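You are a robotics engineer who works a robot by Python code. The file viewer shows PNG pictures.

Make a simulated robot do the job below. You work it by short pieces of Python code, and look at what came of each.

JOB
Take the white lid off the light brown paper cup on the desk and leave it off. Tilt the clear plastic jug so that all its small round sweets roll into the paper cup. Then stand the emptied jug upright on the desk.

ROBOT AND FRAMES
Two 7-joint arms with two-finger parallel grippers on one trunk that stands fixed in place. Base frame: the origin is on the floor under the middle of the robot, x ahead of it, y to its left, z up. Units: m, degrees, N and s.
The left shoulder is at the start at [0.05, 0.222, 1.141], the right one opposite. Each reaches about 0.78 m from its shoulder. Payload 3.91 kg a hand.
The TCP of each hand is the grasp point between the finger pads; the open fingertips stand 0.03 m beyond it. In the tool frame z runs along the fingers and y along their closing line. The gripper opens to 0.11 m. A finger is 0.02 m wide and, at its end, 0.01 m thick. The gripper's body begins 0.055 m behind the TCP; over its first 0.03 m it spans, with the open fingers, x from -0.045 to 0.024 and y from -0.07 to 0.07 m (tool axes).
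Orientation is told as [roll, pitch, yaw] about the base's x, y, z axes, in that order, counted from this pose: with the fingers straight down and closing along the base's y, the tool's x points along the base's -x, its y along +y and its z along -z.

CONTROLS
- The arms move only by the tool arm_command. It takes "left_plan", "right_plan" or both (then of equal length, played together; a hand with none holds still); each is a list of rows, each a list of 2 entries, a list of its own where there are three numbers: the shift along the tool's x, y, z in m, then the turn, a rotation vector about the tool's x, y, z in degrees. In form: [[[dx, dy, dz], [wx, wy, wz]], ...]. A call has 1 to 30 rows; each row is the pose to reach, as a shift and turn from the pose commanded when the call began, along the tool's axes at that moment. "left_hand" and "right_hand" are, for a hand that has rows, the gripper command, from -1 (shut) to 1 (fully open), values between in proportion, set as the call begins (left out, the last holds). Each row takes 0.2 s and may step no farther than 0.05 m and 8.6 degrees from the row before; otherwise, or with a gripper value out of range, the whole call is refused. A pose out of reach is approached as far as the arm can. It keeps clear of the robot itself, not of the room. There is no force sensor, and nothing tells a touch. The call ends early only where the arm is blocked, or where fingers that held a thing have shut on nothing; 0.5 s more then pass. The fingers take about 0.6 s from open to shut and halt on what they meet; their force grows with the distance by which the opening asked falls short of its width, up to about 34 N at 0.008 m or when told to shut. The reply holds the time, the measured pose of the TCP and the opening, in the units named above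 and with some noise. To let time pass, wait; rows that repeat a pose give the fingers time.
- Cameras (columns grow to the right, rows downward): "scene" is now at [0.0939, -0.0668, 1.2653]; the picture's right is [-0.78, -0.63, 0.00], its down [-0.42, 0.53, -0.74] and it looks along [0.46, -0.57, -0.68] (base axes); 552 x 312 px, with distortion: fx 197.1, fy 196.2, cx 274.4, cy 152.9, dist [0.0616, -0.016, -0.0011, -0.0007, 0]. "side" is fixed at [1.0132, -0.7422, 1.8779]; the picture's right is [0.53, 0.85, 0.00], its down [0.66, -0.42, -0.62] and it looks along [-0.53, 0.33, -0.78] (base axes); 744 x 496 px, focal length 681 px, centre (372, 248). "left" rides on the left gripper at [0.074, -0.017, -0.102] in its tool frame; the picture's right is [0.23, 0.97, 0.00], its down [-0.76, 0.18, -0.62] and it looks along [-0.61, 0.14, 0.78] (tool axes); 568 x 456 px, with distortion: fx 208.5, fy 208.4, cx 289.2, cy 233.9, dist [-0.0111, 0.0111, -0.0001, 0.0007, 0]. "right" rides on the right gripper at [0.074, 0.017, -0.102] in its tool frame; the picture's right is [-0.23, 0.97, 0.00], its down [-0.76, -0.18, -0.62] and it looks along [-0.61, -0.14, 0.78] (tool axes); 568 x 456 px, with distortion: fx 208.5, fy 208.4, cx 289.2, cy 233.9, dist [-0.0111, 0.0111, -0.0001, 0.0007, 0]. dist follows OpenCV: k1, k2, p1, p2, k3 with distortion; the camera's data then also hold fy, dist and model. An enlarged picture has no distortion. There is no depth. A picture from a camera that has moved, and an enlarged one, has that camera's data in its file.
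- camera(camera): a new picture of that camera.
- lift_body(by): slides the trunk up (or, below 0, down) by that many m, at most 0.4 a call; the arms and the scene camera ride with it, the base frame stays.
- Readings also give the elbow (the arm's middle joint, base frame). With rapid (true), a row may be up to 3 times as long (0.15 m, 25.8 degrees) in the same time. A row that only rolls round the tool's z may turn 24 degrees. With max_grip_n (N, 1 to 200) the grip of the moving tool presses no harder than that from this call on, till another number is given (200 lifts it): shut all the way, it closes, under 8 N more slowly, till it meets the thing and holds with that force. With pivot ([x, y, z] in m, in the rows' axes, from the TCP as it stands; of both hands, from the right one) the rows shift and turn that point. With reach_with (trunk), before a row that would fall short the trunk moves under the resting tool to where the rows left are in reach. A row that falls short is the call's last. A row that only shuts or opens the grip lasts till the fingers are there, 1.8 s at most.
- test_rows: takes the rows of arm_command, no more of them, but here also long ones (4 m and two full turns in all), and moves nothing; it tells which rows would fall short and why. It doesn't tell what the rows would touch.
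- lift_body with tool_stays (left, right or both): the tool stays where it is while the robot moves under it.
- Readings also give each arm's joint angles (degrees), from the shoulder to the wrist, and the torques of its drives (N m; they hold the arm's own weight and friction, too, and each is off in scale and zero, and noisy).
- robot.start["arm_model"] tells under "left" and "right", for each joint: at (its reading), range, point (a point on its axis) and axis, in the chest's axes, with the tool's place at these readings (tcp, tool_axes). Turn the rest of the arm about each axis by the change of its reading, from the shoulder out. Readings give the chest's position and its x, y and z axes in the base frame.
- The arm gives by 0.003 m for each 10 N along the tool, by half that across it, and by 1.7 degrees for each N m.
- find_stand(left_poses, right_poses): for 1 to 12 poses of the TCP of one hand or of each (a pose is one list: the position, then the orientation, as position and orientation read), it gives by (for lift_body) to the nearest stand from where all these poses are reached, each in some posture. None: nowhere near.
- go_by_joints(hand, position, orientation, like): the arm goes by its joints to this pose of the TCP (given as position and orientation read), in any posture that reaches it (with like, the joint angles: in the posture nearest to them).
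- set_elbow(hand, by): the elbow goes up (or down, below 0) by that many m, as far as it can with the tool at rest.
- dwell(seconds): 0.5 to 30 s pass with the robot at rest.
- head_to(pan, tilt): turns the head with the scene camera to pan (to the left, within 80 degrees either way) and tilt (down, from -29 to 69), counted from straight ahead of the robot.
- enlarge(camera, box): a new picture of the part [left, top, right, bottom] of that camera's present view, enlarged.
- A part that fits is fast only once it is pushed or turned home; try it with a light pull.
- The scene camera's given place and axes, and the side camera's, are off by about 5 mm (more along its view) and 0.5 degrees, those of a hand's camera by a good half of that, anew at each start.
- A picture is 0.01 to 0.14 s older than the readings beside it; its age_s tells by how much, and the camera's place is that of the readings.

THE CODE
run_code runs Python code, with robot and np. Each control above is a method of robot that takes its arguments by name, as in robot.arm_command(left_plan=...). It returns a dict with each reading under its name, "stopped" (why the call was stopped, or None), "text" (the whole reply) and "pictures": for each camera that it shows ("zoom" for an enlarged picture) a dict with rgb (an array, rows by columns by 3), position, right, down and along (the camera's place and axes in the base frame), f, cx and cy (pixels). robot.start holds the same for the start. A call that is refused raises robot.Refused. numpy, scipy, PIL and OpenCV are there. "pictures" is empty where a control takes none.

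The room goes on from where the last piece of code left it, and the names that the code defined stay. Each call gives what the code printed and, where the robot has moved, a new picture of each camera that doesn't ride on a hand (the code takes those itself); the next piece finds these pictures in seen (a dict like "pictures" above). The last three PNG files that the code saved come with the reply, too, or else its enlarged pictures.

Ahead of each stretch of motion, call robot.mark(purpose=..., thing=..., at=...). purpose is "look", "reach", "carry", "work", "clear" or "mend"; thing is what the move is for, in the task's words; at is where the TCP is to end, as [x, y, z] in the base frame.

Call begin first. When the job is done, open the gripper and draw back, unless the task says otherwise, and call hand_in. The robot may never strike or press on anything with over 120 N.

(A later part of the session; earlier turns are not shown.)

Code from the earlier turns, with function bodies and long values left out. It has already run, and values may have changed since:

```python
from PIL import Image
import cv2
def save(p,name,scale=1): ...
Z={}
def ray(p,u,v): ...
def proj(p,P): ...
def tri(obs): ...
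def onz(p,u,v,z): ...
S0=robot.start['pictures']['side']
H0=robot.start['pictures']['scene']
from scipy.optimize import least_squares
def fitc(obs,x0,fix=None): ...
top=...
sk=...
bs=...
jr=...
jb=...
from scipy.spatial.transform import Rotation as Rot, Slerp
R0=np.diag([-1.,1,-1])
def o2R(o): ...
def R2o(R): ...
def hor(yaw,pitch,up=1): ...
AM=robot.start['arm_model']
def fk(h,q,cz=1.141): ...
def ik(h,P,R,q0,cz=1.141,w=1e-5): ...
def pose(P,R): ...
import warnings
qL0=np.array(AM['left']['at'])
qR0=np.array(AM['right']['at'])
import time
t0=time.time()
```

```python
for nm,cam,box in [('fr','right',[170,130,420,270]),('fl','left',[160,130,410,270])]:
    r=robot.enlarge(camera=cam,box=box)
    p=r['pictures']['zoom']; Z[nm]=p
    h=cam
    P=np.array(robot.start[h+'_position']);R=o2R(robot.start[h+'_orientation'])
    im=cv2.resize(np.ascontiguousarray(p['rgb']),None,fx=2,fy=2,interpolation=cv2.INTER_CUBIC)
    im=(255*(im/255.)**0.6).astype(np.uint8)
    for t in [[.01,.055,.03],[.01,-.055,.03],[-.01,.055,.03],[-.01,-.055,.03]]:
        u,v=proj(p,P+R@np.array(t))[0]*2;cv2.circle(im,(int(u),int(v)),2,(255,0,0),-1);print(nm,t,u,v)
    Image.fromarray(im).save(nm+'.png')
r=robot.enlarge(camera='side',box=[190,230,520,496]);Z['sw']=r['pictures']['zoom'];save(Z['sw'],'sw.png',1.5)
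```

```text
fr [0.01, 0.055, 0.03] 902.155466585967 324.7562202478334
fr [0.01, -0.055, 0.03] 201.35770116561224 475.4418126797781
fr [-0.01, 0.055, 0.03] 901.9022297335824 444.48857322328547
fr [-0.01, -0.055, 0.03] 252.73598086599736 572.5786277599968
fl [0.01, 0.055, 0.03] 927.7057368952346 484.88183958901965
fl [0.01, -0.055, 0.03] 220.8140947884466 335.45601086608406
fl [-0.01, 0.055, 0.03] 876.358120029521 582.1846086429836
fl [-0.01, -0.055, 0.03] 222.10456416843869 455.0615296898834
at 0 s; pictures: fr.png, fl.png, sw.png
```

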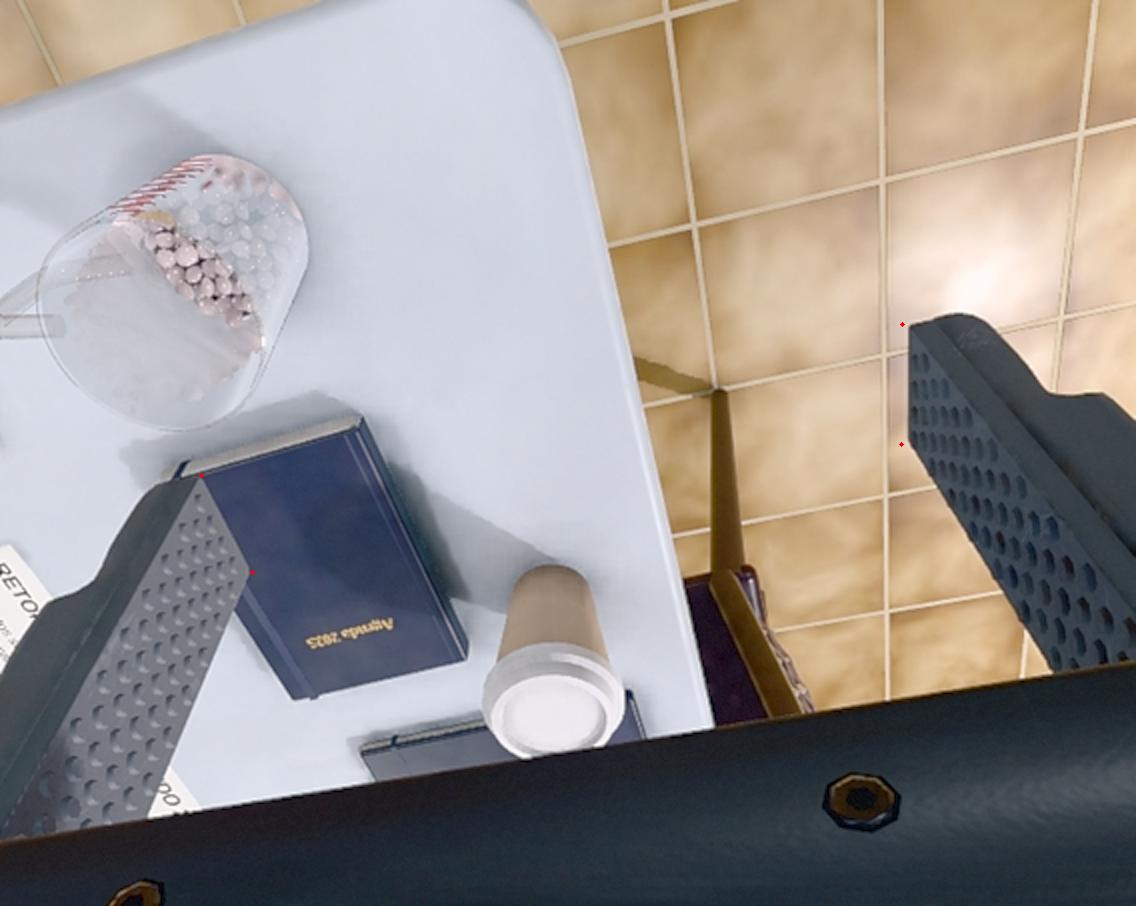

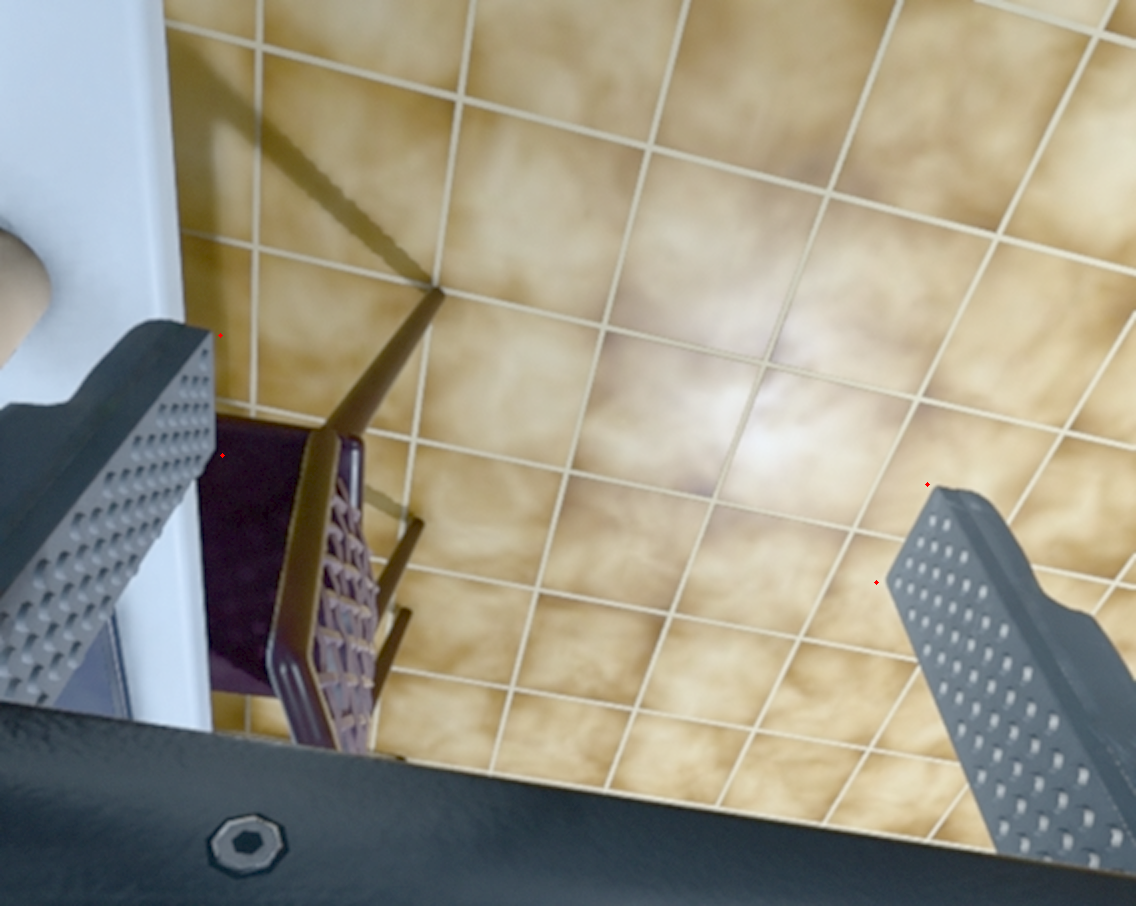

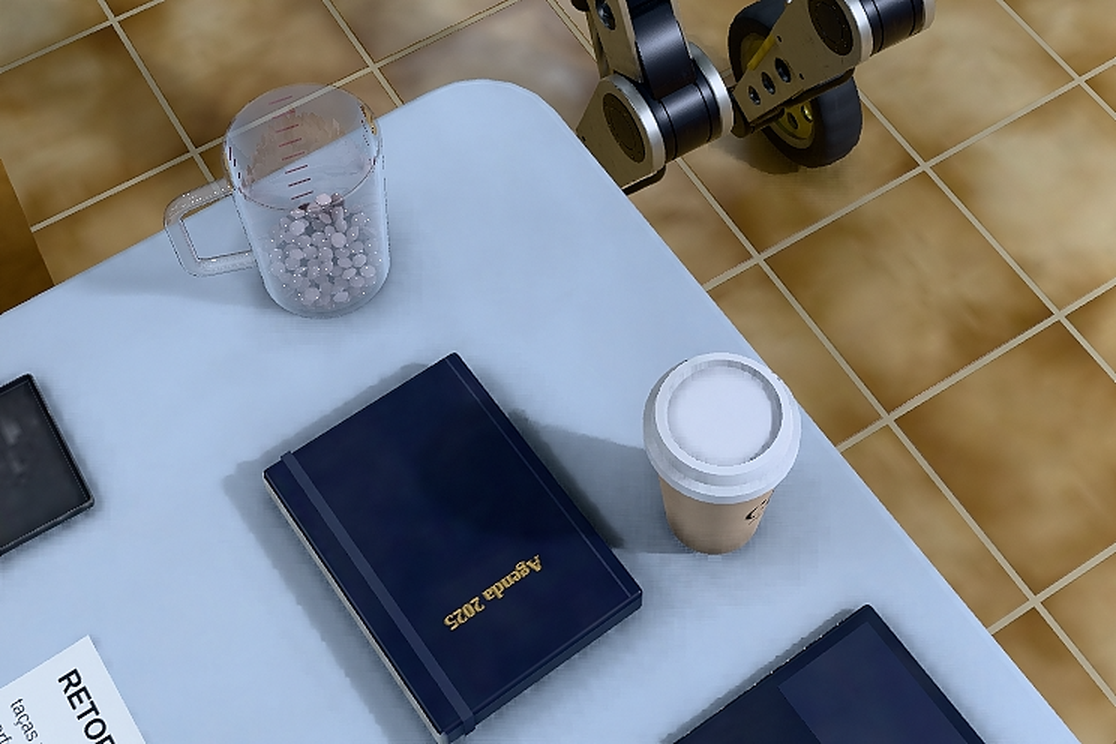

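```python
camof={'sc':'side','sj':'side','gr':'side','gl':'side','sw':'side','hc':'scene','hc2':'scene','hj2':'scene','w':'scene','lc':'left','fl':'left','l0':'left','rj':'right','rc':'right','fr':'right','r0':'right'}
for k,c in camof.items(): Z[k]['cam']=c
Z['S0']=dict(S0,cam='side');Z['H0']=dict(H0,cam='scene')
def zoom(nm,cam,box,sv=0):
    p=dict(robot.enlarge(camera=cam,box=[int(b) for b in box])['pictures']['zoom']);p['cam']=cam;Z[nm]=p
    if sv: save(p,nm+'.png',sv)
    return p
def snap(nm,cam,sv=0):
    p=dict(robot.camera(camera=cam)['pictures'][cam]);p['cam']=cam;Z[nm]=p
    if sv: save(p,nm+'.png',sv)
    return p
zoom('rfl','right',[280,0,568,230]);zoom('lfl','left',[180,0,480,240]);zoom('hfl','scene',[0,140,300,312])
zoom('rtb','right',[80,150,290,300]);zoom('ltb','left',[0,40,200,260]);zoom('htb','scene',[220,80,370,170]);zoom('stb','side',[80,330,400,496])
def ortho(p,c,n,res):
    g=(np.arange(n)-(n-1)/2)*res
    X,Y=np.meshgrid(c[0]+g,c[1]+g)
    P=np.stack([X.ravel(),Y.ravel(),np.full(n*n,c[2])],1)
    uv=proj(p,P).reshape(n,n,2).astype(np.float32)
    H,W=p['rgb'].shape[:2]
    ok=uv.min()>=0 and uv[...,0].max()<W and uv[...,1].max()<H
    return cv2.remap(np.ascontiguousarray(p['rgb']),uv[...,0],uv[...,1],cv2.INTER_LINEAR),ok
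ims=[ortho(Z[k],[.5,0,0],400,.0035)[0] for k in ['S0','hfl','rfl','lfl']]
ims2=[ortho(Z[k],[.5,-.62,.754],400,.0015)[0] for k in ['stb','htb','rtb','ltb']]
Image.fromarray(np.vstack([np.hstack(ims),np.hstack(ims2)])).save('o.png')
```

```text
at 0 s; pictures: o.png
```

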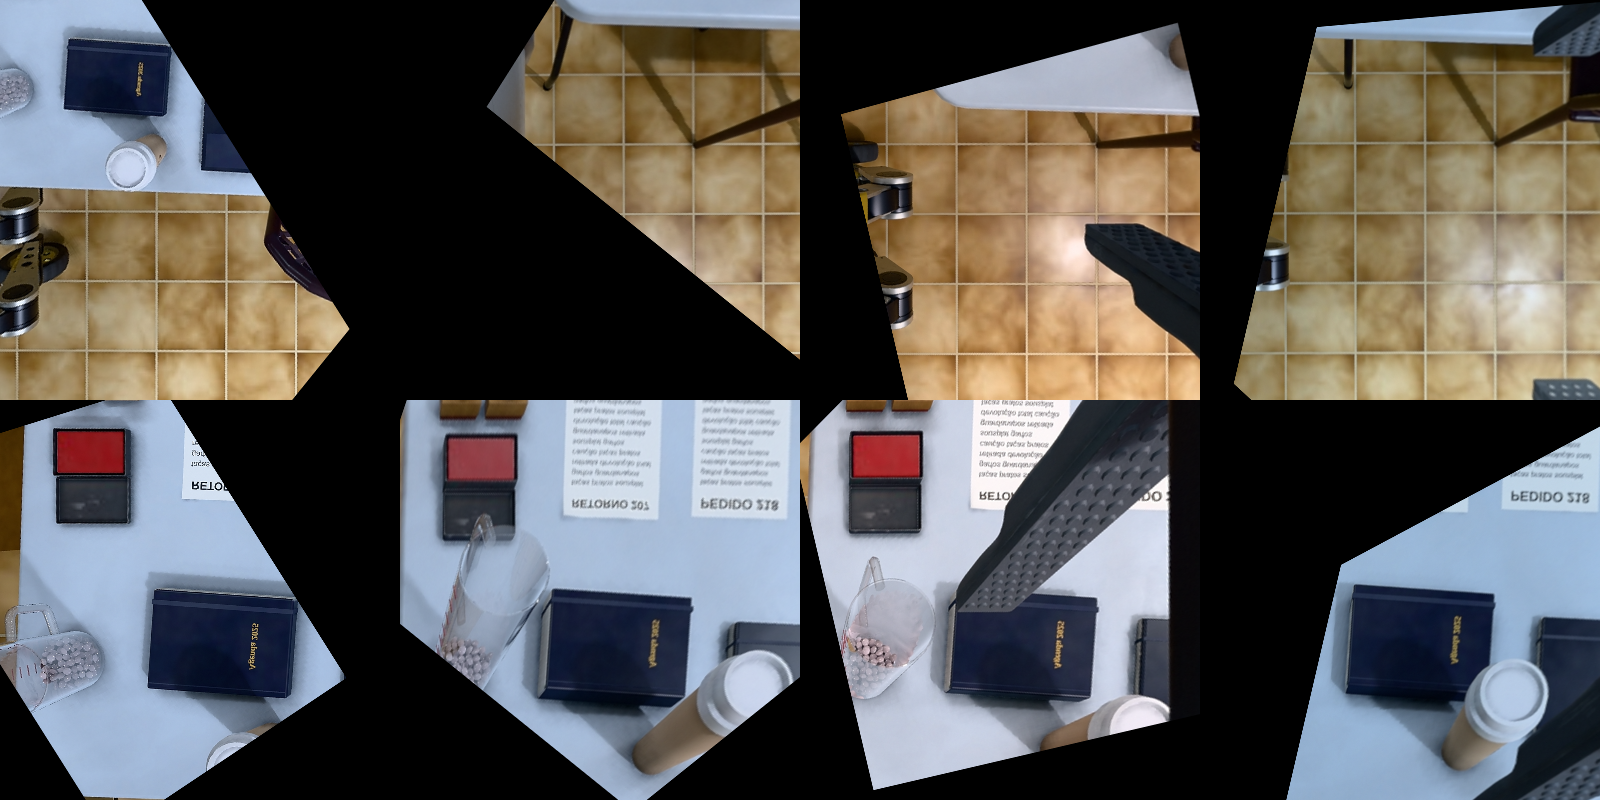

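```python
def peak(m):
    j,i=np.unravel_index(np.argmax(m),m.shape)
    di=dj=0
    if 0<i<m.shape[1]-1: di=.5*(m[j,i-1]-m[j,i+1])/(m[j,i-1]-2*m[j,i]+m[j,i+1])
    if 0<j<m.shape[0]-1: dj=.5*(m[j-1,i]-m[j+1,i])/(m[j-1,i]-2*m[j,i]+m[j+1,i])
    return i+di-(m.shape[1]-1)/2,j+dj-(m.shape[0]-1)/2,m.max()
g=np.exp(-((np.arange(41)-20)/2.5)**2);T=np.maximum(g[:,None],g[None,:]).astype(np.float32)
floor=[]
for k in ['S0','hfl','rfl','lfl']:
    for i in range(-6,6):
        for j in range(-3,6):
            c=np.array([.351+.243*i,.046+.243*j,0])
            im,ok=ortho(Z[k],c,81,.0015)
            if not ok: continue
            b=im[...,2].astype(np.float32);b=b-cv2.GaussianBlur(b,(0,0),8)
            dx,dy,s=peak(cv2.matchTemplate(b,T,cv2.TM_CCOEFF_NORMED))
            if s>.8 and max(abs(dx),abs(dy))<19: floor.append((k,i,j,proj(Z[k],c+[dx*.0015,dy*.0015,0])[0]))
from collections import Counter;print(Counter(f[0] for f in floor))
def match(ref,others,c,n=61,res=.0008,m=20):
    c=np.array(c);t=cv2.cvtColor(ortho(Z[ref],c,n,res)[0],cv2.COLOR_RGB2GRAY)
    out=[(ref,proj(Z[ref],c)[0])]
    for k in others:
        im=cv2.cvtColor(ortho(Z[k],c,n+2*m,res)[0],cv2.COLOR_RGB2GRAY)
        dx,dy,s=peak(cv2.matchTemplate(im,t,cv2.TM_CCOEFF_NORMED));print(k,round(dx,1),round(dy,1),round(float(s),2))
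        if s>.7: out.append((k,proj(Z[k],c+[dx*res,dy*res,0])[0]))
    return out
pts=[]
for ref,oth,c in [('rtb',['stb','htb','ltb'],[.588,-.535,.754]),('rtb',['stb','htb','ltb'],[.588,-.575,.754]),('htb',['stb','rtb'],[.475,-.79,.731]),('htb',['ltb'],[.70,-.80,.731])]:
    pts.append((np.array(c),match(ref,oth,c)))
tips=[('gr','right',1.5,[(.01,1,709,522),(-.01,1,748,556),(-.01,-1,372,708)]),('gl','left',1.5,[(.01,1,611,474),(-.01,1,657,511),(-.01,-1,324,660)]),
('fr','right',2,[(.01,1,910,324),(-.01,1,909,443),(.01,-1,201,475),(-.01,-1,251,572)]),('fl','left',2,[(.01,1,937,487),(-.01,1,887,581),(.01,-1,212,332),(-.01,-1,215,451)])]
cams=['side','scene','left','right']
CAL={c:np.zeros(6) for c in cams}
def cor(p,cal=None):
    x=(cal or CAL)[p['cam']]
    M=np.stack([p['right'],p['down'],p['along']],1)
    M2=M@Rot.from_rotvec(x[3:]).as_matrix()
    return dict(p,position=np.array(p['position'])+M@x[:3],right=M2[:,0],down=M2[:,1],along=M2[:,2])
def unp(x): return {c:x[6*i:6*i+6] for i,c in enumerate(cams)},x[24:29],x[29:31],x[31:].reshape(-1,3)
def res(x,pr=False):
    cal,gp,w,P=unp(x);out=[];C={k:cor(Z[k],cal) for k in ['S0','hfl','rfl','lfl','stb','htb','rtb','ltb','gr','gl','fr','fl']}
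    for c in cams:
        s=1 if c in('side','scene') else .6
        out+=list(cal[c]/(s*np.array([.004,.004,.007,.007,.007,.007])))
    a=[]
    for k,i,j,uv in floor:
        v=np.array([i*gp[2],j*gp[3]]);v=np.array([[np.cos(gp[4]),-np.sin(gp[4])],[np.sin(gp[4]),np.cos(gp[4])]])@v
        a+=list((proj(C[k],[gp[0]+v[0],gp[1]+v[1],0])[0]-uv)/C[k]['f']/.001)
    b=[]
    for (c,ob),Q in zip(pts,P):
        for k,uv in ob: b+=list((proj(C[k],Q)[0]-uv)/C[k]['f']/.0007)
    d=[]
    for k,h,s,ob in tips:
        Pt=np.array(robot.start[h+'_position']);R=o2R(robot.start[h+'_orientation'])
        for tx,sy,u,v in ob:
            Q=Pt+R@np.array([tx,sy*w[int(h=='left')],.03]);dist=np.linalg.norm(Q-C[k]['position'])
            d+=list((proj(C[k],Q)[0]-np.array([u,v])/s)/C[k]['f']*dist/.0008)
    if pr: print(np.std(a),np.round(b,1),np.round(d,1))
    return np.r_[out,a,b,d,(w-.0555)/.0007]
x0=np.r_[np.zeros(24),.351,.046,.243,.243,0,.055,.055,np.ravel([p[0] for p in pts])]
s=least_squares(res,x0,loss='soft_l1',x_scale=.005);res(s.x,True)
CAL,gp,w,P=unp(s.x);print(CAL,gp,w,P)
def fitc(obs,x0,fix=None):
    def res(x):
        out=[]
        if fix:
            for k,v in fix.items(): out.append((x[k]-v)*100)
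        for nm,s,pts in obs:
            for u,v in pts:
                P=onz(cor(Z[nm]),u/s,v/s,x[2]);out.append(np.hypot(*(P[:2]-x[:2]))-x[3])
        return out
    r=least_squares(res,x0);return r.x,np.round(r.fun*1000,1)
for n,o,x in [('top',top,[.6,-.4,.863,.04]),('skirt',sk,[.6,-.4,.843,.045]),('base',bs,[.6,-.4,.733,.03]),('jrim',jr,[.3,-.52,.87,.05]),('jbase',jb,[.3,-.52,.733,.05])]: print(n,fitc(o,x))
```

```text
Counter({'S0': 37, 'lfl': 25, 'rfl': 21, 'hfl': 13})
stb -10.3 3.0 0.85
htb -9.3 -2.1 0.98
ltb -6.0 -8.6 0.98
stb -10.2 3.6 0.82
htb -9.3 -1.9 0.97
ltb -6.0 -8.8 0.97
stb 3.1 4.3 0.75
rtb 9.0 -0.0 0.94
ltb 5.7 -9.5 0.96
0.16616827501900777 [-0.1  0.2 -0.3  0.  -0.3 -0.1  0.1 -0.2  0.   0.2 -0.2  0.  -0.2  0.
  0.1 -0.2  0.3  0.1 -0.3 -0.1  0.3  0.2 -0.1  0.2 -0.1  0. ] [-0.7 -1.8 -0.2  0.4  0.9  0.1 -0.5 -0.9  1.3  0.3  0.2  0.7 -0.1 -0.3
 -0.1 -0.2 -0.3 -0.  -0.1 -0.1 -0.1 -0.4 -0.6  0.4  0.3  0.   0.1  0.4]
{'side': array([-0.003 , -0.0027, -0.0008,  0.002 ,  0.0036,  0.0021]), 'scene': array([-0.0016, -0.0045,  0.0016,  0.0014, -0.0019, -0.0009]), 'left': array([-0.0006, -0.0003,  0.0008, -0.0017,  0.0019,  0.0002]), 'right': array([-0.0001,  0.0007, -0.001 ,  0.0019, -0.0012, -0.0009])} [ 0.3455  0.0479  0.2447  0.2448 -0.0012] [0.0561 0.0559] [[ 0.5793 -0.5316  0.7644]
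 [ 0.5793 -0.5709  0.7645]
 [ 0.4763 -0.7834  0.7405]
 [ 0.6992 -0.793   0.7405]]
top (array([ 0.5992, -0.3985,  0.8717,  0.04  ]), array([-0. ,  0.1,  1.3, -0.5, -0.4, -0. , -1.6, -0.4,  0.9,  0.5,  1. ,
        0.2, -0.1, -0.4,  0.1, -1. ,  0.7, -0. , -0.3,  1.1, -0.8, -0.3]))
skirt (array([ 0.599 , -0.3992,  0.8469,  0.0457]), array([-0.1, -0.1,  0.4, -0.1,  0.1, -0.2,  1.1,  0.9,  0.5, -0.5, -1.6,
       -0.7, -0.5, -0.7,  0.8, -0.3,  1.3]))
base (array([ 0.599 , -0.3986,  0.7392,  0.0297]), array([ 0. , -0.4,  0.5, -0.2, -0.9,  0.9,  1.8, -0.5, -0.7, -0.5, -0. ,
       -0.6, -0.4,  0.9, -0.6,  0.8]))
jrim (array([ 0.2988, -0.5213,  0.8802,  0.0514]), array([-1.2, -0.7,  0.7, -0.5, -0.6, -0.1, -0.9, -0.1,  1.2, -0.4,  0.3,
        0.4,  0.9,  0.3,  0.3,  0.2, -0.1,  0.2]))
jbase (array([ 0.2987, -0.522 ,  0.741 ,  0.0459]), array([ 0.5, -0.3,  0.2,  0. , -0.4,  0.1, -0.1, -0.6, -0.4,  0.8,  0.5,
       -0.4]))
at 0 s; pictures: none, as the robot has not moved
```

```python
TZ=.740;CUP=np.array([.599,-.399,TZ]);JUG=np.array([.2988,-.5216,TZ])
def circ(c,r,n=72,R=np.eye(3)):
    a=np.linspace(0,2*np.pi,n);return np.array(c)+(R@np.stack([r*np.cos(a),r*np.sin(a),0*a])).T
def overlay(nm,curves,s=2,out=None,gam=1):
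    p=cor(Z[nm]);im=cv2.resize(np.ascontiguousarray(p['rgb']),None,fx=s,fy=s,interpolation=cv2.INTER_CUBIC)
    if gam!=1: im=(255*(im/255.)**gam).astype(np.uint8)
    cols=[(255,0,0),(0,200,0),(0,0,255),(255,0,255),(255,160,0),(0,200,200)]
    for i,c in enumerate(curves):
        for u,v in proj(p,c)*s:
            if abs(u)<1e4 and abs(v)<1e4: cv2.circle(im,(int(round(u)),int(round(v))),1,cols[i%6],-1)
    Image.fromarray(im).save((out or nm)+'.png');return im
def cupm(c): return [circ(c+[0,0,.1317],.040),circ(c+[0,0,.118],.046),circ(c+[0,0,.108],.0465),circ(c,.030)]
overlay('hc2',cupm(CUP));overlay('sc',cupm(CUP))
def Rz(a): return Rot.from_rotvec([0,0,np.radians(a)]).as_matrix()
def ypr(y,p,r=0): return hor(y,p)@Rz(r)
CMD={'left':(np.array([.3963,-.0789,1.2158]),o2R([0,0,0])),'right':(np.array([.2454,-.3203,1.2022]),o2R([0,0,0]))}
def rows(h,path):
    P0,Rc=CMD[h]
    return [[[float(v) for v in Rc.T@(P-P0)],[float(v) for v in Rot.from_matrix(Rc.T@R).as_rotvec(degrees=True)]] for P,R in path]
def steps(h,path):
    pp=[CMD[h]]+list(path)
    return max(np.linalg.norm(a[0]-b[0]) for a,b in zip(pp,pp[1:])),max(np.degrees(Rot.from_matrix(a[1].T@b[1]).magnitude()) for a,b in zip(pp,pp[1:]))
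def ease(n,a=.2,b=None):
    b=a if b is None else b
    t=(np.arange(n)+.5)/n;v=np.minimum(1,np.minimum(t/max(a,1e-6),(1-t)/max(b,1e-6)));return np.cumsum(v)/v.sum()
from math import comb
def bez(cp,s):
    cp=np.array(cp,float);n=len(cp)-1
    return sum(comb(n,i)*s**i*(1-s)**(n-i)*cp[i] for i in range(n+1))
def mk(pcp,acp,n,a=.2,b=None): return [(bez(pcp,s),ypr(*bez(acp,s))) for s in ease(n,a,b)]
def sim(h,path,q,cz=1.141,every=4):
    for i,(P,R) in enumerate(path):
        q,e=ik(h,P,R,q,cz,w=1e-4)
        if i%every==0 or i==len(path)-1: print(i,np.round(q),round(e,4),fk(h,q,cz)[2][3])
    return q
RC=ypr(-12,15);GC=CUP+[0,0,.055]-.012*RC[:,2];preC=GC-.085*RC[:,2]+[0,0,.012]
print(GC,preC,R2o(ypr(-12,90,168)),R2o(ypr(-12,90,-192)))
pr=mk([CMD['right'][0],[.42,-.36,1.1],[.46,-.37,.88],preC],[[-12,90,168],[-12,15,0]],30,.15,.25)
print(steps('right',pr));qr=sim('right',pr,qR0)
M=np.array([.47,-.22,.90])  # cup base at the meeting place
RL=ypr(-75,15);preL=M+[0,0,.125]-.11*RL[:,2]
print(R2o(ypr(-75,90,105)))
pl=mk([CMD['left'][0],[.42,-.085,1.15],preL],[[-75,90,105],[-75,15,0]],30,.25,.25)
print(steps('left',pl));ql=sim('left',pl,qL0)
print(robot.test_rows(left_plan=rows('left',pl),right_plan=rows('right',pr))['text'])
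```

```text
[ 0.5877 -0.3966  0.7981] [ 0.5074 -0.3795  0.8321] [-0.  0. -0.] [-0.  0.  0.]
(np.float64(0.024529307213984046), np.float64(7.650916062419194))
0 [  13.  116.   29.  119.  -45.  109. -140.] 0.0 [ 0.0358 -0.4849  1.2818]
4 [   6.  112.   29.  121.  -59.  100. -160.] 0.0 [ 0.0559 -0.4953  1.261 ]
8 [ -54.  101.   81.  130.  -90.   99. -171.] 0.0344 [ 0.1131 -0.5108  1.1825]
12 [ -10.  146.  -13.  132. -119.   21. -171.] 0.0135 [ 0.1124 -0.3923  1.378 ]
16 [ -30.  133.   -5.  128. -160.   36. -171.] 0.0001 [ 0.1685 -0.4399  1.3071]
20 [ -54.  146.    5.  119. -163.   54. -171.] 0.0556 [ 0.2632 -0.3871  1.2689]
24 [ -65.  146.    9.  115. -163.   67. -171.] 0.1336 [ 0.2836 -0.386   1.2282]
28 [ -65.  146.    8.  115. -163.   69. -171.] 0.1707 [ 0.2834 -0.3863  1.228 ]
29 [ -65.  146.    8.  115. -163.   69. -171.] 0.1722 [ 0.2834 -0.3864  1.228 ]
[-0.  0.  0.]
(np.float64(0.008719373718915768), np.float64(5.725866677836268))
0 [ 121.   -6.  -80.   59.  -65.  110. -107.] 0.0 [0.2992 0.171  1.2968]
4 [120.  -2. -79.  65. -65. 104. -98.] 0.0 [0.3061 0.1919 1.291 ]
8 [115.   6. -79.  78. -68.  90. -78.] 0.0 [0.3174 0.2352 1.2725]
12 [110.  14. -80.  90. -73.  73. -57.] 0.0 [0.3245 0.2765 1.2444]
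16 [103.  21. -82. 100. -81.  56. -36.] 0.0001 [0.3272 0.3091 1.2089]
20 [ 94.  25. -84. 106. -92.  39. -15.] 0.0001 [0.327  0.3305 1.1644]
24 [  83.   27.  -83.  107. -105.   27.    3.] 0.0001 [0.323  0.3379 1.1081]
28 [  76.   26.  -81.  106. -110.   22.    9.] 0.0 [0.3179 0.3369 1.0773]
29 [  76.   26.  -81.  106. -110.   21.    9.] 0.0 [0.3177 0.3368 1.076 ]
right hand would fall short: row 8, 9, 10, 11, 12, 13, 14, 15, 16, 17, 18, 19, 20, 21, 22, 23, 24, 25, 26, 27, 28, 29, 30 (row 8: joint 7 at its end (1 is at the shoulder); short by 0.019 m and 6.0 degrees; another posture of the arm reaches the last pose; with reach_with the robot looks for a place from which the rows are in reach)
at 0 s; pictures: scene, side, hc2.png, sc.png
```

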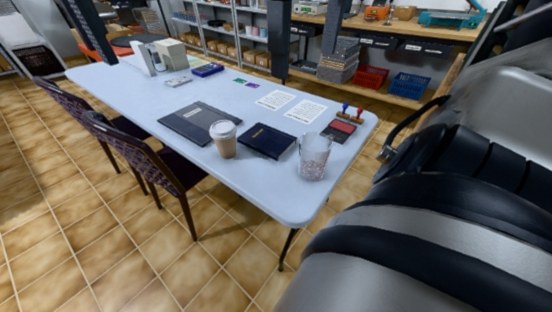

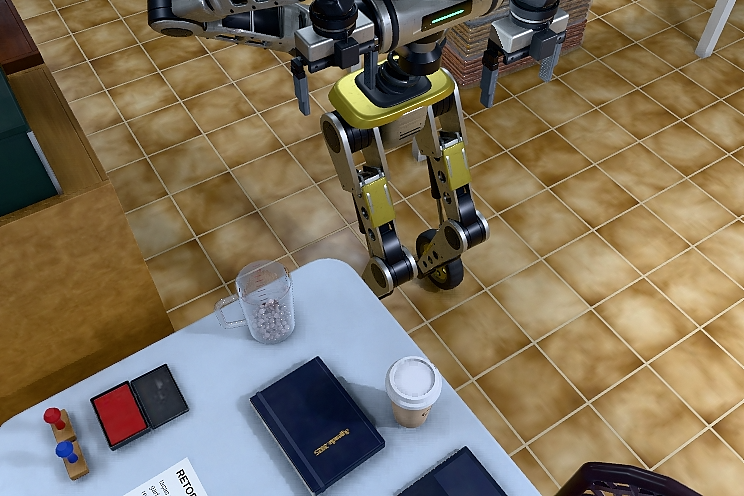

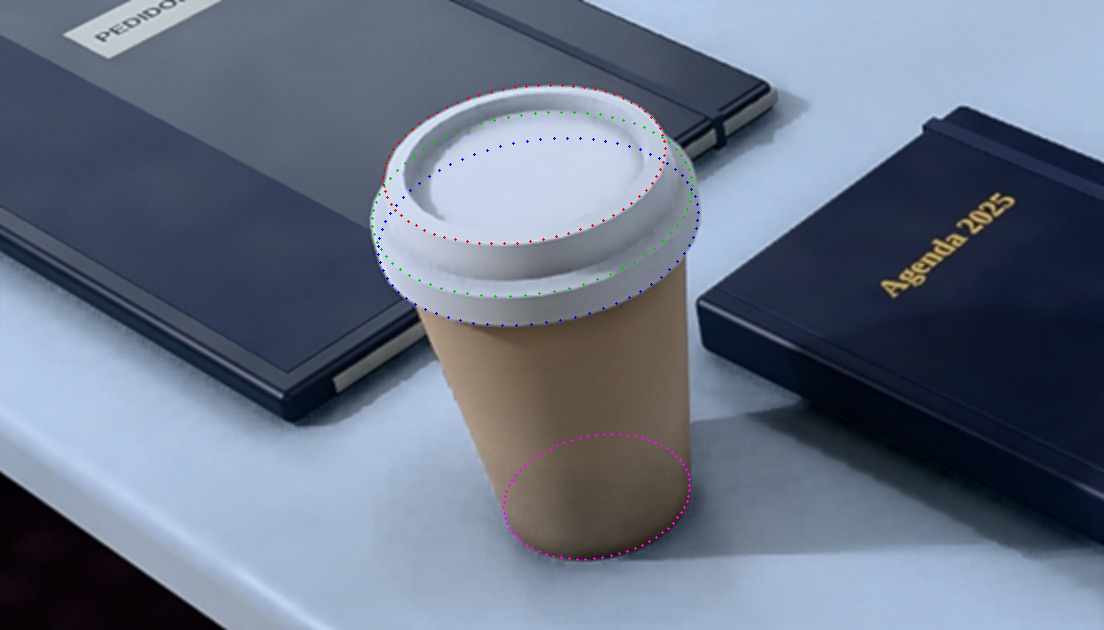

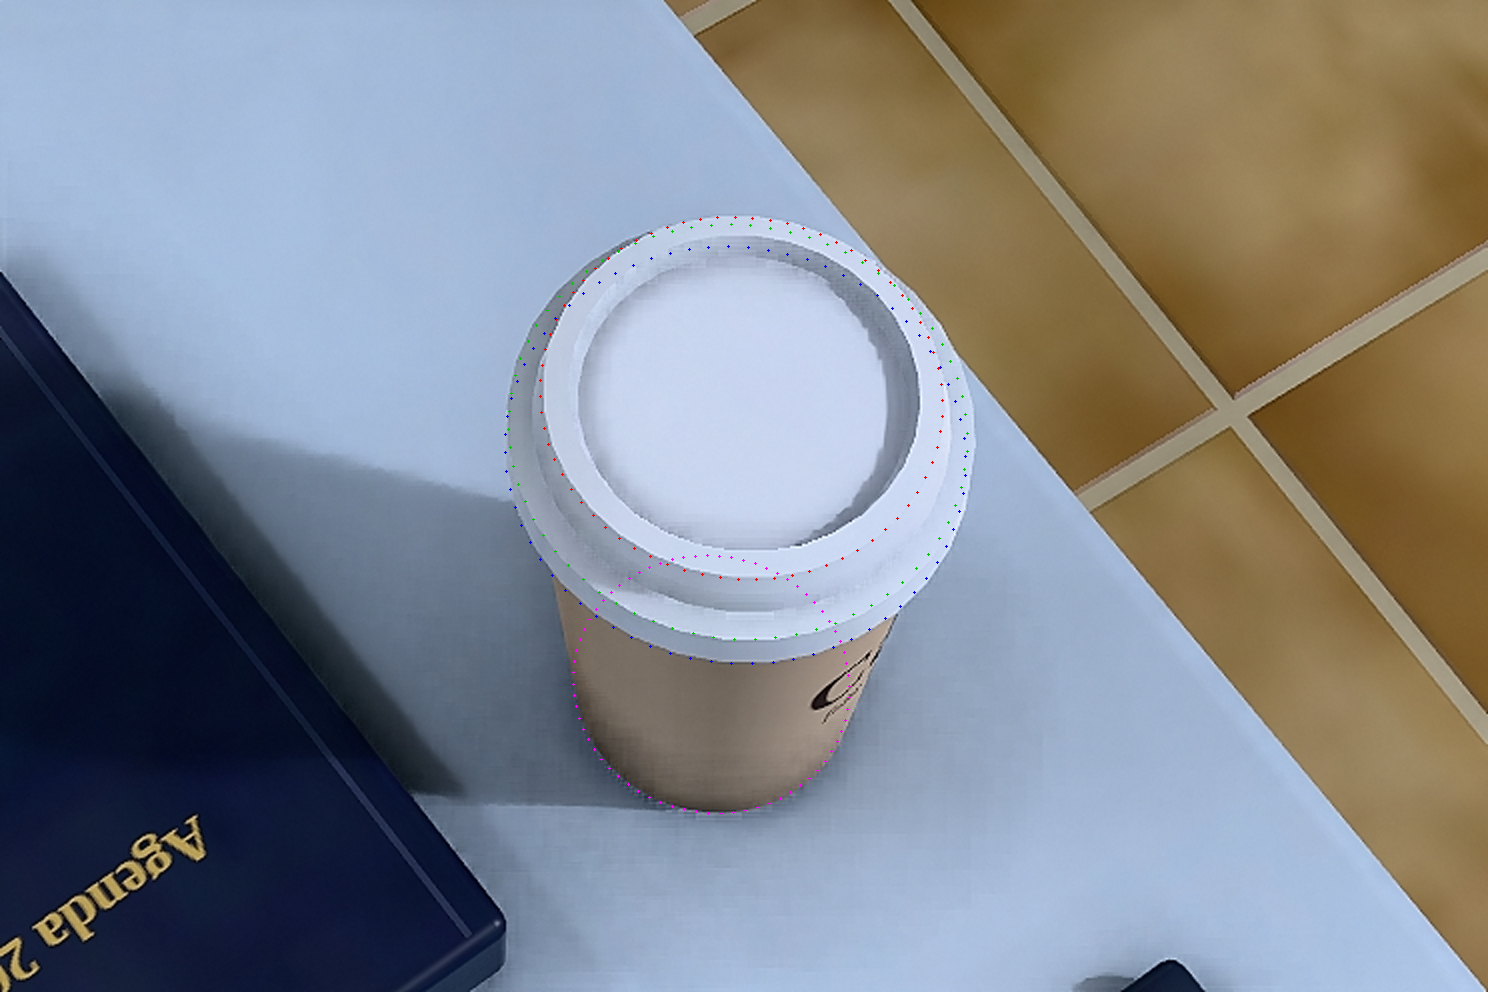

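```python
pr=mk([CMD['right'][0],[.42,-.36,1.1],[.46,-.37,.88],preC],[[-12,90,-192],[-12,15,0]],30,.12,.22)
print(steps('right',pr));qr=sim('right',pr,qR0)
print(robot.test_rows(left_plan=rows('left',pl),right_plan=rows('right',pr))['text'])
RM=ypr(50,15);GM=M+[0,0,.055]-.012*RM[:,2]
p2=mk([preC,GC],[[-12,15,0]]*2,4)
p3=mk([GC,GC+[0,0,.1],GM],[[-12,15,0],[-12,15,0],[50,15,0]],14)
q=sim('right',p2+p3,qr)
print(robot.test_rows(right_plan=rows('right',pr[1::2]+p2[1::2]+p3[1::2]))['text'])
RJ=ypr(-55,15);GJ=JUG+[0,0,.06]-.008*RJ[:,2];preJ=GJ-.1*RJ[:,2]
p4=mk([preC,[.35,-.36,.92],preJ],[[-12,15,0],[-55,15,0]],10)+mk([preJ,GJ],[[-55,15,0]]*2,4)
print('jug');q=sim('right',p4,qr)
GP=np.array([.58,-.48,.95])
p5=mk([GJ,GJ+[0,0,.1],GP],[[-55,15,0],[-10,15,0]],10)+mk([GP,GP],[[-10,15,0],[-10,15,-135]],16)
print('pour',p5[-1][1][:,0]);q=sim('right',p5,q)
print(robot.test_rows(right_plan=rows('right',pr[2::3]+p4[1::2]+p5[1::2]))['text'])
```

```text
(np.float64(0.02351391177832335), np.float64(8.266030992655889))
0 [  13.  116.   28.  119.  -45.  109. -138.] 0.0 [ 0.0352 -0.4844  1.2825]
4 [  10.  116.   21.  121.  -59.   95. -118.] 0.0 [ 0.0446 -0.4875  1.2774]
8 [  5. 112.  12. 126. -79.  76. -84.] 0.0001 [ 0.0595 -0.496   1.2591]
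12 [  -8.  106.    8.  130. -108.   62.  -43.] 0.0001 [ 0.0808 -0.5077  1.2218]
16 [ -36.  103.   18.  128. -143.   51.    8.] 0.0002 [ 0.1081 -0.5111  1.1878]
20 [ -65.  107.   35.  119. -163.   47.   54.] 0.0258 [ 0.1446 -0.5039  1.167 ]
24 [ -65.  146.   12.  111. -163.   59.  128.] 0.0704 [ 0.2841 -0.3851  1.2286]
28 [ -65.  146.   12.  109. -163.   59.  143.] 0.0872 [ 0.2841 -0.3851  1.2286]
29 [ -65.  146.   12.  109. -163.   59.  143.] 0.0879 [ 0.2841 -0.3851  1.2286]
right hand would fall short: row 20, 21, 22, 23, 24, 25, 26, 27, 28, 29, 30 (row 20: joint 1, 5 at its end (1 is at the shoulder); short by 0.01 m and 4.0 degrees; another posture of the arm reaches the last pose; with reach_with the robot looks for a place from which the rows are in reach)
0 [ -65.  146.   12.  106. -163.   54.  143.] 0.0902 [ 0.284  -0.3852  1.2285]
4 [ -65.  146.   11.   95. -163.   39.  140.] 0.1083 [ 0.2839 -0.3854  1.2285]
8 [ -65.  146.   16.   97. -163.   44.  135.] 0.085 [ 0.2845 -0.3841  1.2291]
12 [ -65.  105.   40.  109. -163.   10.   77.] 0.0601 [ 0.1367 -0.5067  1.1645]
16 [ -55.  115.   16.  113. -109.  -29.   13.] 0.0002 [ 0.1688 -0.489   1.2021]
17 [ -54.  116.   15.  113. -111.  -30.   15.] 0.0 [ 0.1719 -0.4864  1.2069]
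right hand would fall short: row 10, 11, 12, 13, 14, 15, 16, 17, 18, 19, 20, 21 (row 10: joint 1, 5 at its end (1 is at the shoulder); short by 0.01 m and 5.0 degrees; another posture of the arm reaches the last pose; with reach_with the robot looks for a place from which the rows are in reach)
jug
0 [ -65.  146.   12.  111. -163.   62.  145.] 0.0838 [ 0.2841 -0.3851  1.2286]
4 [ -65.  146.    4.  136. -163.   95.  166.] 0.0433 [ 0.2828 -0.3874  1.2276]
8 [ -65.  130.   -5.  141. -163.   99.  171.] 0.068 [ 0.2294 -0.4525  1.2026]
12 [ -65.  130.   -8.  126. -163.   86.  171.] 0.0635 [ 0.2292 -0.4526  1.2027]
13 [ -65.  130.   -9.  123. -163.   83.  171.] 0.0636 [ 0.2302 -0.4517  1.2032]
pour [-0.0574  0.7281 -0.683 ]
0 [ -65.  131.   -9.  124. -163.   83.  171.] 0.0618 [ 0.2334 -0.4487  1.2047]
4 [ -64.  146.   -9.  122. -163.   86.  171.] 0.0659 [ 0.2793 -0.3914  1.2295]
8 [ -65.  104.   43.   95. -163.   23.   88.] 0.0445 [ 0.132  -0.5082  1.1629]
12 [ -65.  108.   41.   91. -163.   21.   76.] 0.0441 [ 0.1499 -0.5017  1.171 ]
16 [ -65.  108.   41.   91. -163.   21.   34.] 0.0441 [ 0.1499 -0.5017  1.171 ]
20 [ -65.  108.   41.   91. -163.   21.   -8.] 0.0441 [ 0.1499 -0.5017  1.171 ]
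24 [ -65.  108.   41.   91. -163.   21.  -42.] 0.0441 [ 0.1499 -0.5017  1.171 ]
25 [ -65.  108.   41.   91. -163.   21.  -44.] 0.0441 [ 0.1499 -0.5017  1.171 ]
right hand would fall short: row 7, 8, 9, 10, 11, 12, 13, 14, 15, 16, 17, 18, 19, 24, 25, 26 (row 7: joint 1, 5 at its end (1 is at the shoulder); short by 0.026 m and 13.0 degrees; another posture of the arm reaches the last pose; with reach_with the robot looks for a place from which the rows are in reach)
at 0 s; pictures: scene, side
```

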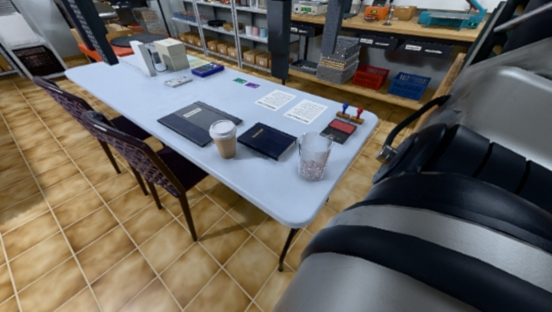

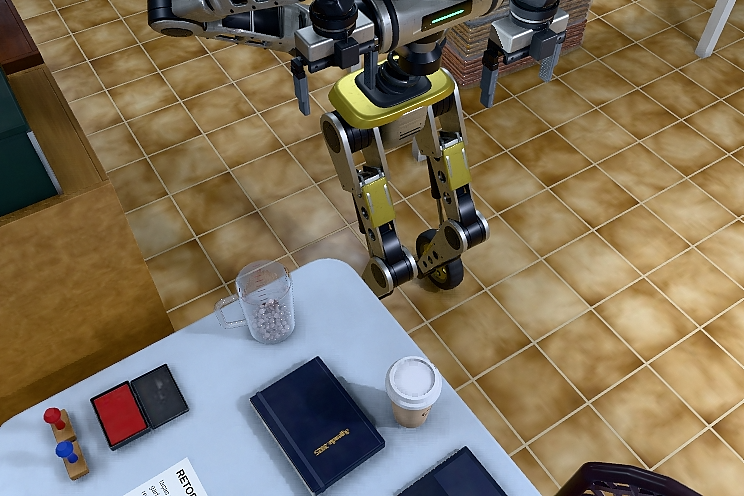

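```python
for seed in [[0,25,0,80,0,-30,0],[0,25,0,80,0,30,0],[0,25,0,80,100,30,-100],[0,25,0,80,-100,30,100],[-10,45,0,90,0,-30,0]]:
    q1,e=ik('right',preC,RC,np.array(seed,float),w=1e-4)
    print('SEED',seed,np.round(q1),e,fk('right',q1)[2][3])
    sim('right',p2+p3,q1,every=8)
    print(' jug');sim('right',p4+p5,q1,every=8)
```

```text
SEED [0, 25, 0, 80, 0, -30, 0] [  6.  57. -35. 102. -35. -41. -83.] 0.00039800133374232955 [ 0.084  -0.4662  0.9727]
0 [  9.  55. -36.  98. -35. -38. -83.] 0.0 [ 0.094  -0.459   0.9649]
8 [ 22.  56. -42.  92. -25. -29. -91.] 0.0 [ 0.1313 -0.4608  0.9814]
16 [ 33.  78. -54. 113. -23.  14. -89.] 0.0001 [ 0.1027 -0.5098  1.0819]
17 [ 34.  78. -55. 113. -24.  15. -88.] 0.0 [ 0.1037 -0.5097  1.0824]
 jug
0 [  4.  58. -35. 105. -34. -44. -83.] 0.0 [ 0.0793 -0.4694  0.9766]
8 [ -34.   66.  -30.  131.  -43. -101.  -60.] 0.0 [-0.0097 -0.4893  1.0223]
16 [-37.  90. -25. 122. -30. -83. -41.] 0.0001 [ 0.0597 -0.5199  1.1238]
24 [-59. 124.  11.  91. -31. -39. -23.] 0.0 [ 0.2067 -0.4655  1.2135]
32 [-59. 146. -11.  91. -30. -50. -72.] 0.0001 [ 0.2694 -0.392   1.2508]
39 [ -59.  146.  -11.   91.  -30.  -50. -129.] 0.0 [ 0.2693 -0.392   1.2508]
SEED [0, 25, 0, 80, 0, 30, 0] [  2.  54. -29. 102. -34. -38. -88.] 0.0006103200705142323 [ 0.0748 -0.4573  0.959 ]
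0 [  6.  52. -30.  98. -34. -36. -89.] 0.0 [ 0.0859 -0.4502  0.952 ]
8 [ 20.  54. -38.  92. -23. -28. -95.] 0.0 [ 0.1269 -0.4557  0.972 ]
16 [ 36.  78. -57. 113. -20.  13. -91.] 0.0001 [ 0.1038 -0.5102  1.0847]
17 [ 37.  78. -58. 113. -21.  15. -90.] 0.0 [ 0.1048 -0.5101  1.0853]
 jug
0 [  1.  55. -29. 105. -34. -42. -88.] 0.0 [ 0.0696 -0.4602  0.9622]
8 [-43.  55. -17. 131. -49. -93. -68.] 0.0 [-0.0544 -0.4642  1.0012]
16 [-56.  69.   6. 122. -37. -71. -60.] 0.0002 [-0.0245 -0.5012  1.0662]
24 [-65. 115.  26.  91. -29. -34. -38.] 0.0 [ 0.1796 -0.4877  1.1823]
32 [-57. 135.  -2.  91. -31. -45. -85.] 0.0 [ 0.2389 -0.4314  1.2387]
39 [ -59.  146.  -11.   91.  -30.  -50. -129.] 0.0 [ 0.2693 -0.392   1.2508]
SEED [0, 25, 0, 80, 100, 30, -100] [  -6.   20.    7.  102.   -2.  -25. -157.] 0.0006618341615012936 [ 0.0403 -0.3239  0.8607]
0 [  -3.   19.    6.   98.   -3.  -23. -157.] 0.0 [ 0.0557 -0.3229  0.8602]
8 [   8.   30.   -3.   92.    8.  -24. -158.] 0.0 [ 0.1042 -0.3687  0.8868]
16 [  64.   80.  -89.  113.    9.   13. -117.] 0.0005 [ 0.1146 -0.5118  1.1097]
17 [  66.   80.  -91.  113.    6.   14. -114.] 0.0001 [ 0.116  -0.5116  1.1117]
 jug
0 [  -8.   18.    8.  105.   -4.  -27. -157.] 0.0 [ 0.0325 -0.3147  0.8579]
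8 [ -36.  -22.   28.  131.  -50.  -24. -127.] 0.0003 [-0.0991 -0.1193  0.904 ]
16 [ -33.   11.   30.  122.  -26.  -33. -128.] 0.0001 [-0.0914 -0.2874  0.8865]
24 [  14.   55.  -10.   91.   19.  -27. -143.] 0.0 [ 0.1118 -0.4642  0.9778]
32 [  37.   72.  -52.   91.   -5.  -24. -171.] 0.0003 [ 0.1233 -0.5013  1.0654]
39 [ 109.   68. -146.   89.  -33.  -32. -171.] 0.0073 [ 0.1715 -0.4935  1.166 ]
SEED [0, 25, 0, 80, -100, 30, 100] [  -3.    6.   18.  102. -163.   26.  -10.] 0.0014191930708360092 [ 0.053  -0.2608  0.8452]
0 [   0.    6.   18.   98. -163.   25.  -11.] 0.0 [ 0.0691 -0.2591  0.8456]
8 [   9.   14.   12.   92. -156.   29.  -12.] 0.0 [ 0.1141 -0.2995  0.8601]
16 [  1.  40.   5. 113. -90.  51. -45.] 0.0 [ 0.0735 -0.4139  0.9136]
17 [  1.  40.   5. 113. -88.  52. -46.] 0.0 [ 0.075  -0.4144  0.9142]
 jug
0 [  -3.    1.   21.  105. -163.   29.  -15.] 0.0001 [ 0.052  -0.2353  0.843 ]
8 [ -35.  -22.   40.  129. -163.   13.   -7.] 0.0431 [-0.0982 -0.1226  0.902 ]
16 [  -8.  -17.   54.  122. -159.   30.  -24.] 0.0 [ 0.0196 -0.1501  0.8531]
24 [  23.   13.   31.   91. -150.   49.  -31.] 0.0 [ 0.1802 -0.2996  0.884 ]
32 [  14.   38.    8.   91. -151.   35.  -71.] 0.0 [ 0.1249 -0.4073  0.9193]
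39 [  14.   55.  -10.   91. -161.   27.  -96.] 0.0 [ 0.1118 -0.4644  0.9781]
SEED [-10, 45, 0, 90, 0, -30, 0] [  7.  58. -36. 102. -35. -41. -82.] 0.0004018552184388664 [ 0.0852 -0.4674  0.9747]
0 [  9.  55. -37.  98. -35. -39. -83.] 0.0 [ 0.0951 -0.4601  0.9667]
8 [ 23.  56. -43.  92. -25. -29. -90.] 0.0 [ 0.1319 -0.4614  0.9827]
16 [ 33.  78. -54. 113. -23.  14. -88.] 0.0001 [ 0.1025 -0.5098  1.0815]
17 [ 34.  78. -54. 113. -24.  15. -88.] 0.0 [ 0.1035 -0.5097  1.0819]
 jug
0 [  5.  59. -36. 105. -34. -44. -82.] 0.0 [ 0.0806 -0.4705  0.9785]
8 [ -33.   67.  -32.  131.  -42. -102.  -59.] 0.0 [-0.0048 -0.4913  1.0244]
16 [-35.  90. -27. 122. -30. -83. -41.] 0.0001 [ 0.0597 -0.5199  1.1238]
24 [-59. 124.  12.  91. -31. -38. -24.] 0.0 [ 0.2046 -0.4674  1.2115]
32 [-59. 146. -11.  91. -30. -50. -72.] 0.0001 [ 0.2694 -0.392   1.2508]
39 [ -59.  146.  -11.   91.  -30.  -50. -129.] 0.0 [ 0.2693 -0.392   1.2508]
at 0 s; pictures: none, as the robot has not moved
```

```python
qB,e=ik('right',preC,RC,np.array([6,62,-40,102,-35,-41,-83.]),w=1e-4);print(qB)
for s in np.linspace(0,1,11):
    P,R,pt=fk('right',qR0+(qB-qR0)*s);print(round(s,1),P,R[:,2],R[:,0],pt[3])
pj=[fk('right',qR0+(qB-qR0)*s)[:2] for s in ease(30,.12,.22)]
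print(steps('right',pj))
print(robot.test_rows(right_plan=rows('right',pj))['text'])
sim('right',pj,qR0)
def tiltR(head,ang):
    h=np.radians(head);return Rot.from_rotvec(np.array([-np.sin(h),np.cos(h),0])*np.radians(ang)).as_matrix()
for yaw in [-10,5,20]:
    print('yaw',yaw)
    pp=[(np.array([.6,-.48,.93]),tiltR(yaw+90,a)@ypr(yaw,15)) for a in np.arange(0,141,10)]
    sim('right',pp,qB,every=4)
```

```text
[  7.8925  58.5655 -38.3963 102.3121 -35.1245 -41.7285 -80.6625]
0.0 [ 0.2457 -0.3201  1.202 ] [ 0.0001  0.0002 -1.    ] [-1.      0.     -0.0001] [ 0.0349 -0.4843  1.2827]
0.1 [ 0.2906 -0.3004  1.1793] [ 0.0957  0.2975 -0.9499] [-0.9843  0.1706 -0.0457] [ 0.0436 -0.498   1.2546]
0.2 [ 0.3368 -0.286   1.1643] [ 0.2115  0.5384 -0.8157] [-0.9311  0.3647 -0.0007] [ 0.0517 -0.5085  1.2249]
0.3 [ 0.3837 -0.2808  1.1518] [ 0.3482  0.6936 -0.6306] [-0.8344  0.5359  0.1287] [ 0.0593 -0.5156  1.1941]
0.4 [ 0.4295 -0.2864  1.1359] [ 0.4996  0.7499 -0.4337] [-0.6947  0.6459  0.3166] [ 0.0662 -0.5193  1.1624]
0.5 [ 0.4712 -0.3015  1.1113] [ 0.6539  0.7099 -0.2619] [-0.5204  0.6731  0.5254] [ 0.0723 -0.5195  1.1304]
0.6 [ 0.5054 -0.3226  1.0746] [ 0.795   0.5896 -0.1427] [-0.3275  0.6152  0.7172] [ 0.0774 -0.5162  1.0983]
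0.7 [ 0.5284 -0.3452  1.0251] [ 0.9061  0.4134 -0.09  ] [-0.1363  0.4866  0.8629] [ 0.0816 -0.5094  1.0668]
0.8 [ 0.5373 -0.3645  0.9649] [ 0.9727  0.208  -0.1027] [0.0332 0.3132 0.9491] [ 0.0849 -0.4993  1.0361]
0.9 [ 0.5303 -0.3767  0.8987] [ 0.986  -0.0026 -0.1665] [0.1656 0.1243 0.9783] [ 0.0871 -0.486   1.0067]
1.0 [ 0.5073 -0.3795  0.8321] [ 0.9448 -0.2008 -0.2589] [ 0.2532 -0.0538  0.9659] [ 0.0883 -0.4697  0.9788]
(np.float64(0.027123704989103856), np.float64(8.365590326124849))
right hand would fall short: row 26, 27, 28, 29, 30 (row 26: joint 3, 7 at its end (1 is at the shoulder); short by 0.005 m and 105.0 degrees; another posture of the arm reaches the last pose; with reach_with the robot looks for a place from which the rows are in reach)
0 [  13.  116.   28.  119.  -44.  109. -139.] 0.0 [ 0.0358 -0.4854  1.2808]
4 [  10.  107.   24.  117.  -44.   92. -130.] 0.0 [ 0.0525 -0.5048  1.2366]
8 [   4.   96.   19.  114.  -45.   69. -119.] 0.0 [ 0.0662 -0.5177  1.1789]
12 [  -3.   90.   13.  111.  -41.   42. -112.] 0.0001 [ 0.0697 -0.5199  1.1436]
16 [ -40.   94.   29.  109.   13.   14. -148.] 0.0009 [ 0.0844 -0.5182  1.1546]
20 [ -65.   99.   41.  100.   60.   15. -171.] 0.0435 [ 0.1096 -0.5143  1.1521]
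24 [ -65.  146.  -11.  101.  137.   65. -171.] 0.0504 [ 0.28   -0.3918  1.2266]
28 [ -65.  146.   -9.  106.  148.   61. -171.] 0.0651 [ 0.2803 -0.3914  1.2266]
29 [ -65.  146.   -9.  107.  148.   60. -171.] 0.0659 [ 0.2803 -0.3914  1.2266]
yaw -10
0 [ 36.  66. -49.  84.  -6. -22. -97.] 0.0006 [ 0.14   -0.4885  1.0411]
4 [  43.   65.  -59.   86.  -17.  -37. -123.] 0.0 [ 0.1543 -0.4841  1.0434]
8 [  46.   62.  -67.   83.  -33.  -47. -147.] 0.0 [ 0.1675 -0.4764  1.0381]
12 [  48.   60.  -75.   78.  -49.  -52. -169.] 0.0 [ 0.1767 -0.4705  1.0348]
14 [  70.   59. -112.   74.  -48.  -62. -171.] 0.0007 [ 0.2082 -0.4667  1.0763]
yaw 5
0 [ 40.  69. -53.  76. -31.   1. -73.] 0.0006 [ 0.1383 -0.4938  1.0547]
4 [ 50.  70. -71.  81. -38. -17. -99.] 0.0001 [ 0.1462 -0.4955  1.07  ]
8 [  52.   68.  -78.   81.  -52.  -32. -124.] 0.0 [ 0.156  -0.49    1.0633]
12 [  52.   64.  -83.   74.  -70.  -42. -144.] 0.0 [ 0.1672 -0.4822  1.0534]
14 [  53.   63.  -86.   70.  -79.  -46. -154.] 0.0 [ 0.1728 -0.4783  1.0498]
yaw 20
0 [ 36.  63. -38.  63. -35.  29. -81.] 0.0007 [ 0.1497 -0.4808  1.0306]
4 [  26.   60.  -27.   71.  -47.   15. -112.] 0.0001 [ 0.1334 -0.4764  1.0089]
8 [  17.   46.   -4.   72.  -60.   16. -156.] 0.0002 [ 0.1293 -0.4342  0.9467]
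12 [  14.   38.    5.   79.  -90.   14. -171.] 0.0387 [ 0.1261 -0.4063  0.9189]
14 [  33.   58.  -49.   59. -134.  -37. -114.] 0.0011 [ 0.1546 -0.4669  1.0061]
at 0 s; pictures: scene, side
```

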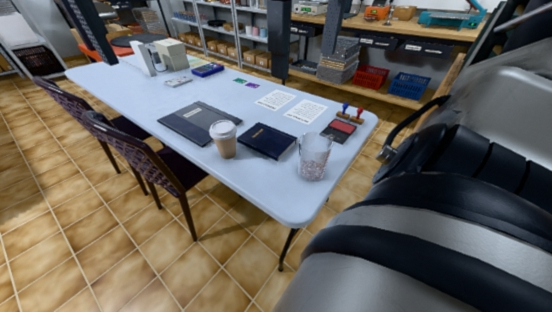

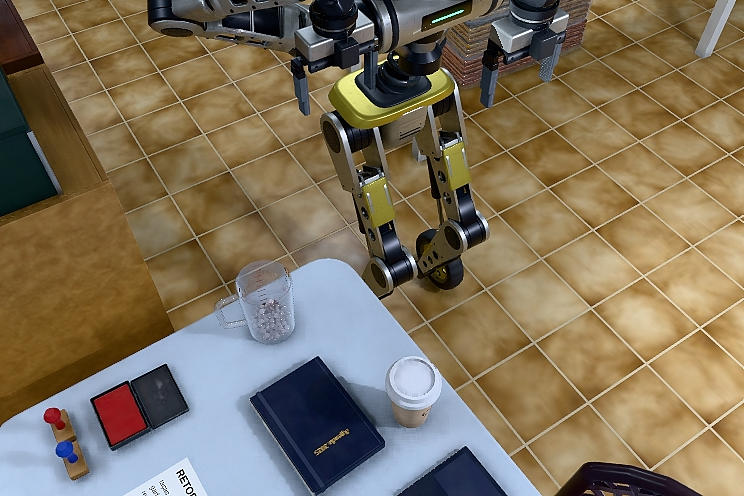

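```python
preC=GC-.10*RC[:,2]+[0,0,.02]
qB,e=ik('right',preC,RC,np.array([6,62,-40,102,-35,-41,-83.]),w=1e-4);print(qB,preC)
robot.mark(purpose='reach',thing='paper cup',at=GC.tolist())
r=robot.go_by_joints(hand='right',position=preC.tolist(),orientation=R2o(RC).tolist(),like=qB.tolist())
print(r['text']);CMD['right']=(preC,RC);LAST=r
print(R2o(RC))
snap('r1','right');overlay('r1',cupm(CUP))
```

```text
[  5.6331  61.5816 -37.752  107.1353 -34.0746 -44.3995 -80.3383] [ 0.4932 -0.3765  0.844 ]
time: 4.0
left_position: [0.3966, -0.0792, 1.2163]
left_orientation: [0.0, 0.0, 0.1]
left_grip_width: 0.1097
left_joint angles: [121.4, -6.1, -79.7, 59.0, -65.2, 110.5, -107.3]
left_joint torques: [15.39, 2.79, 4.84, -1.17, -0.06, 0.01, 0.07]
left_elbow: [0.2996, 0.1718, 1.3003]
right_position: [0.4932, -0.3757, 0.8443]
right_orientation: [-0.2, 75.1, 167.7]
right_grip_width: 0.11
right_joint angles: [5.4, 61.4, -37.4, 107.1, -34.3, -44.4, -80.3]
right_joint torques: [6.43, 7.45, 4.17, 3.42, -0.52, -0.22, -0.01]
right_elbow: [0.0804, -0.4802, 0.9904]
trunk travel left (down, up): [-0.383, 0.099]
chest position: [-0.0003, 0.0005, 1.1405]
chest axes: [[1.0, 0.0, 0.0], [0.0, 1.0, 0.0], [0.0, 0.0, 1.0]]
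head pan, tilt: [-51.1, 42.5]
[ -0.  75. 168.]
at 4 s; pictures: scene, side, r1.png
```

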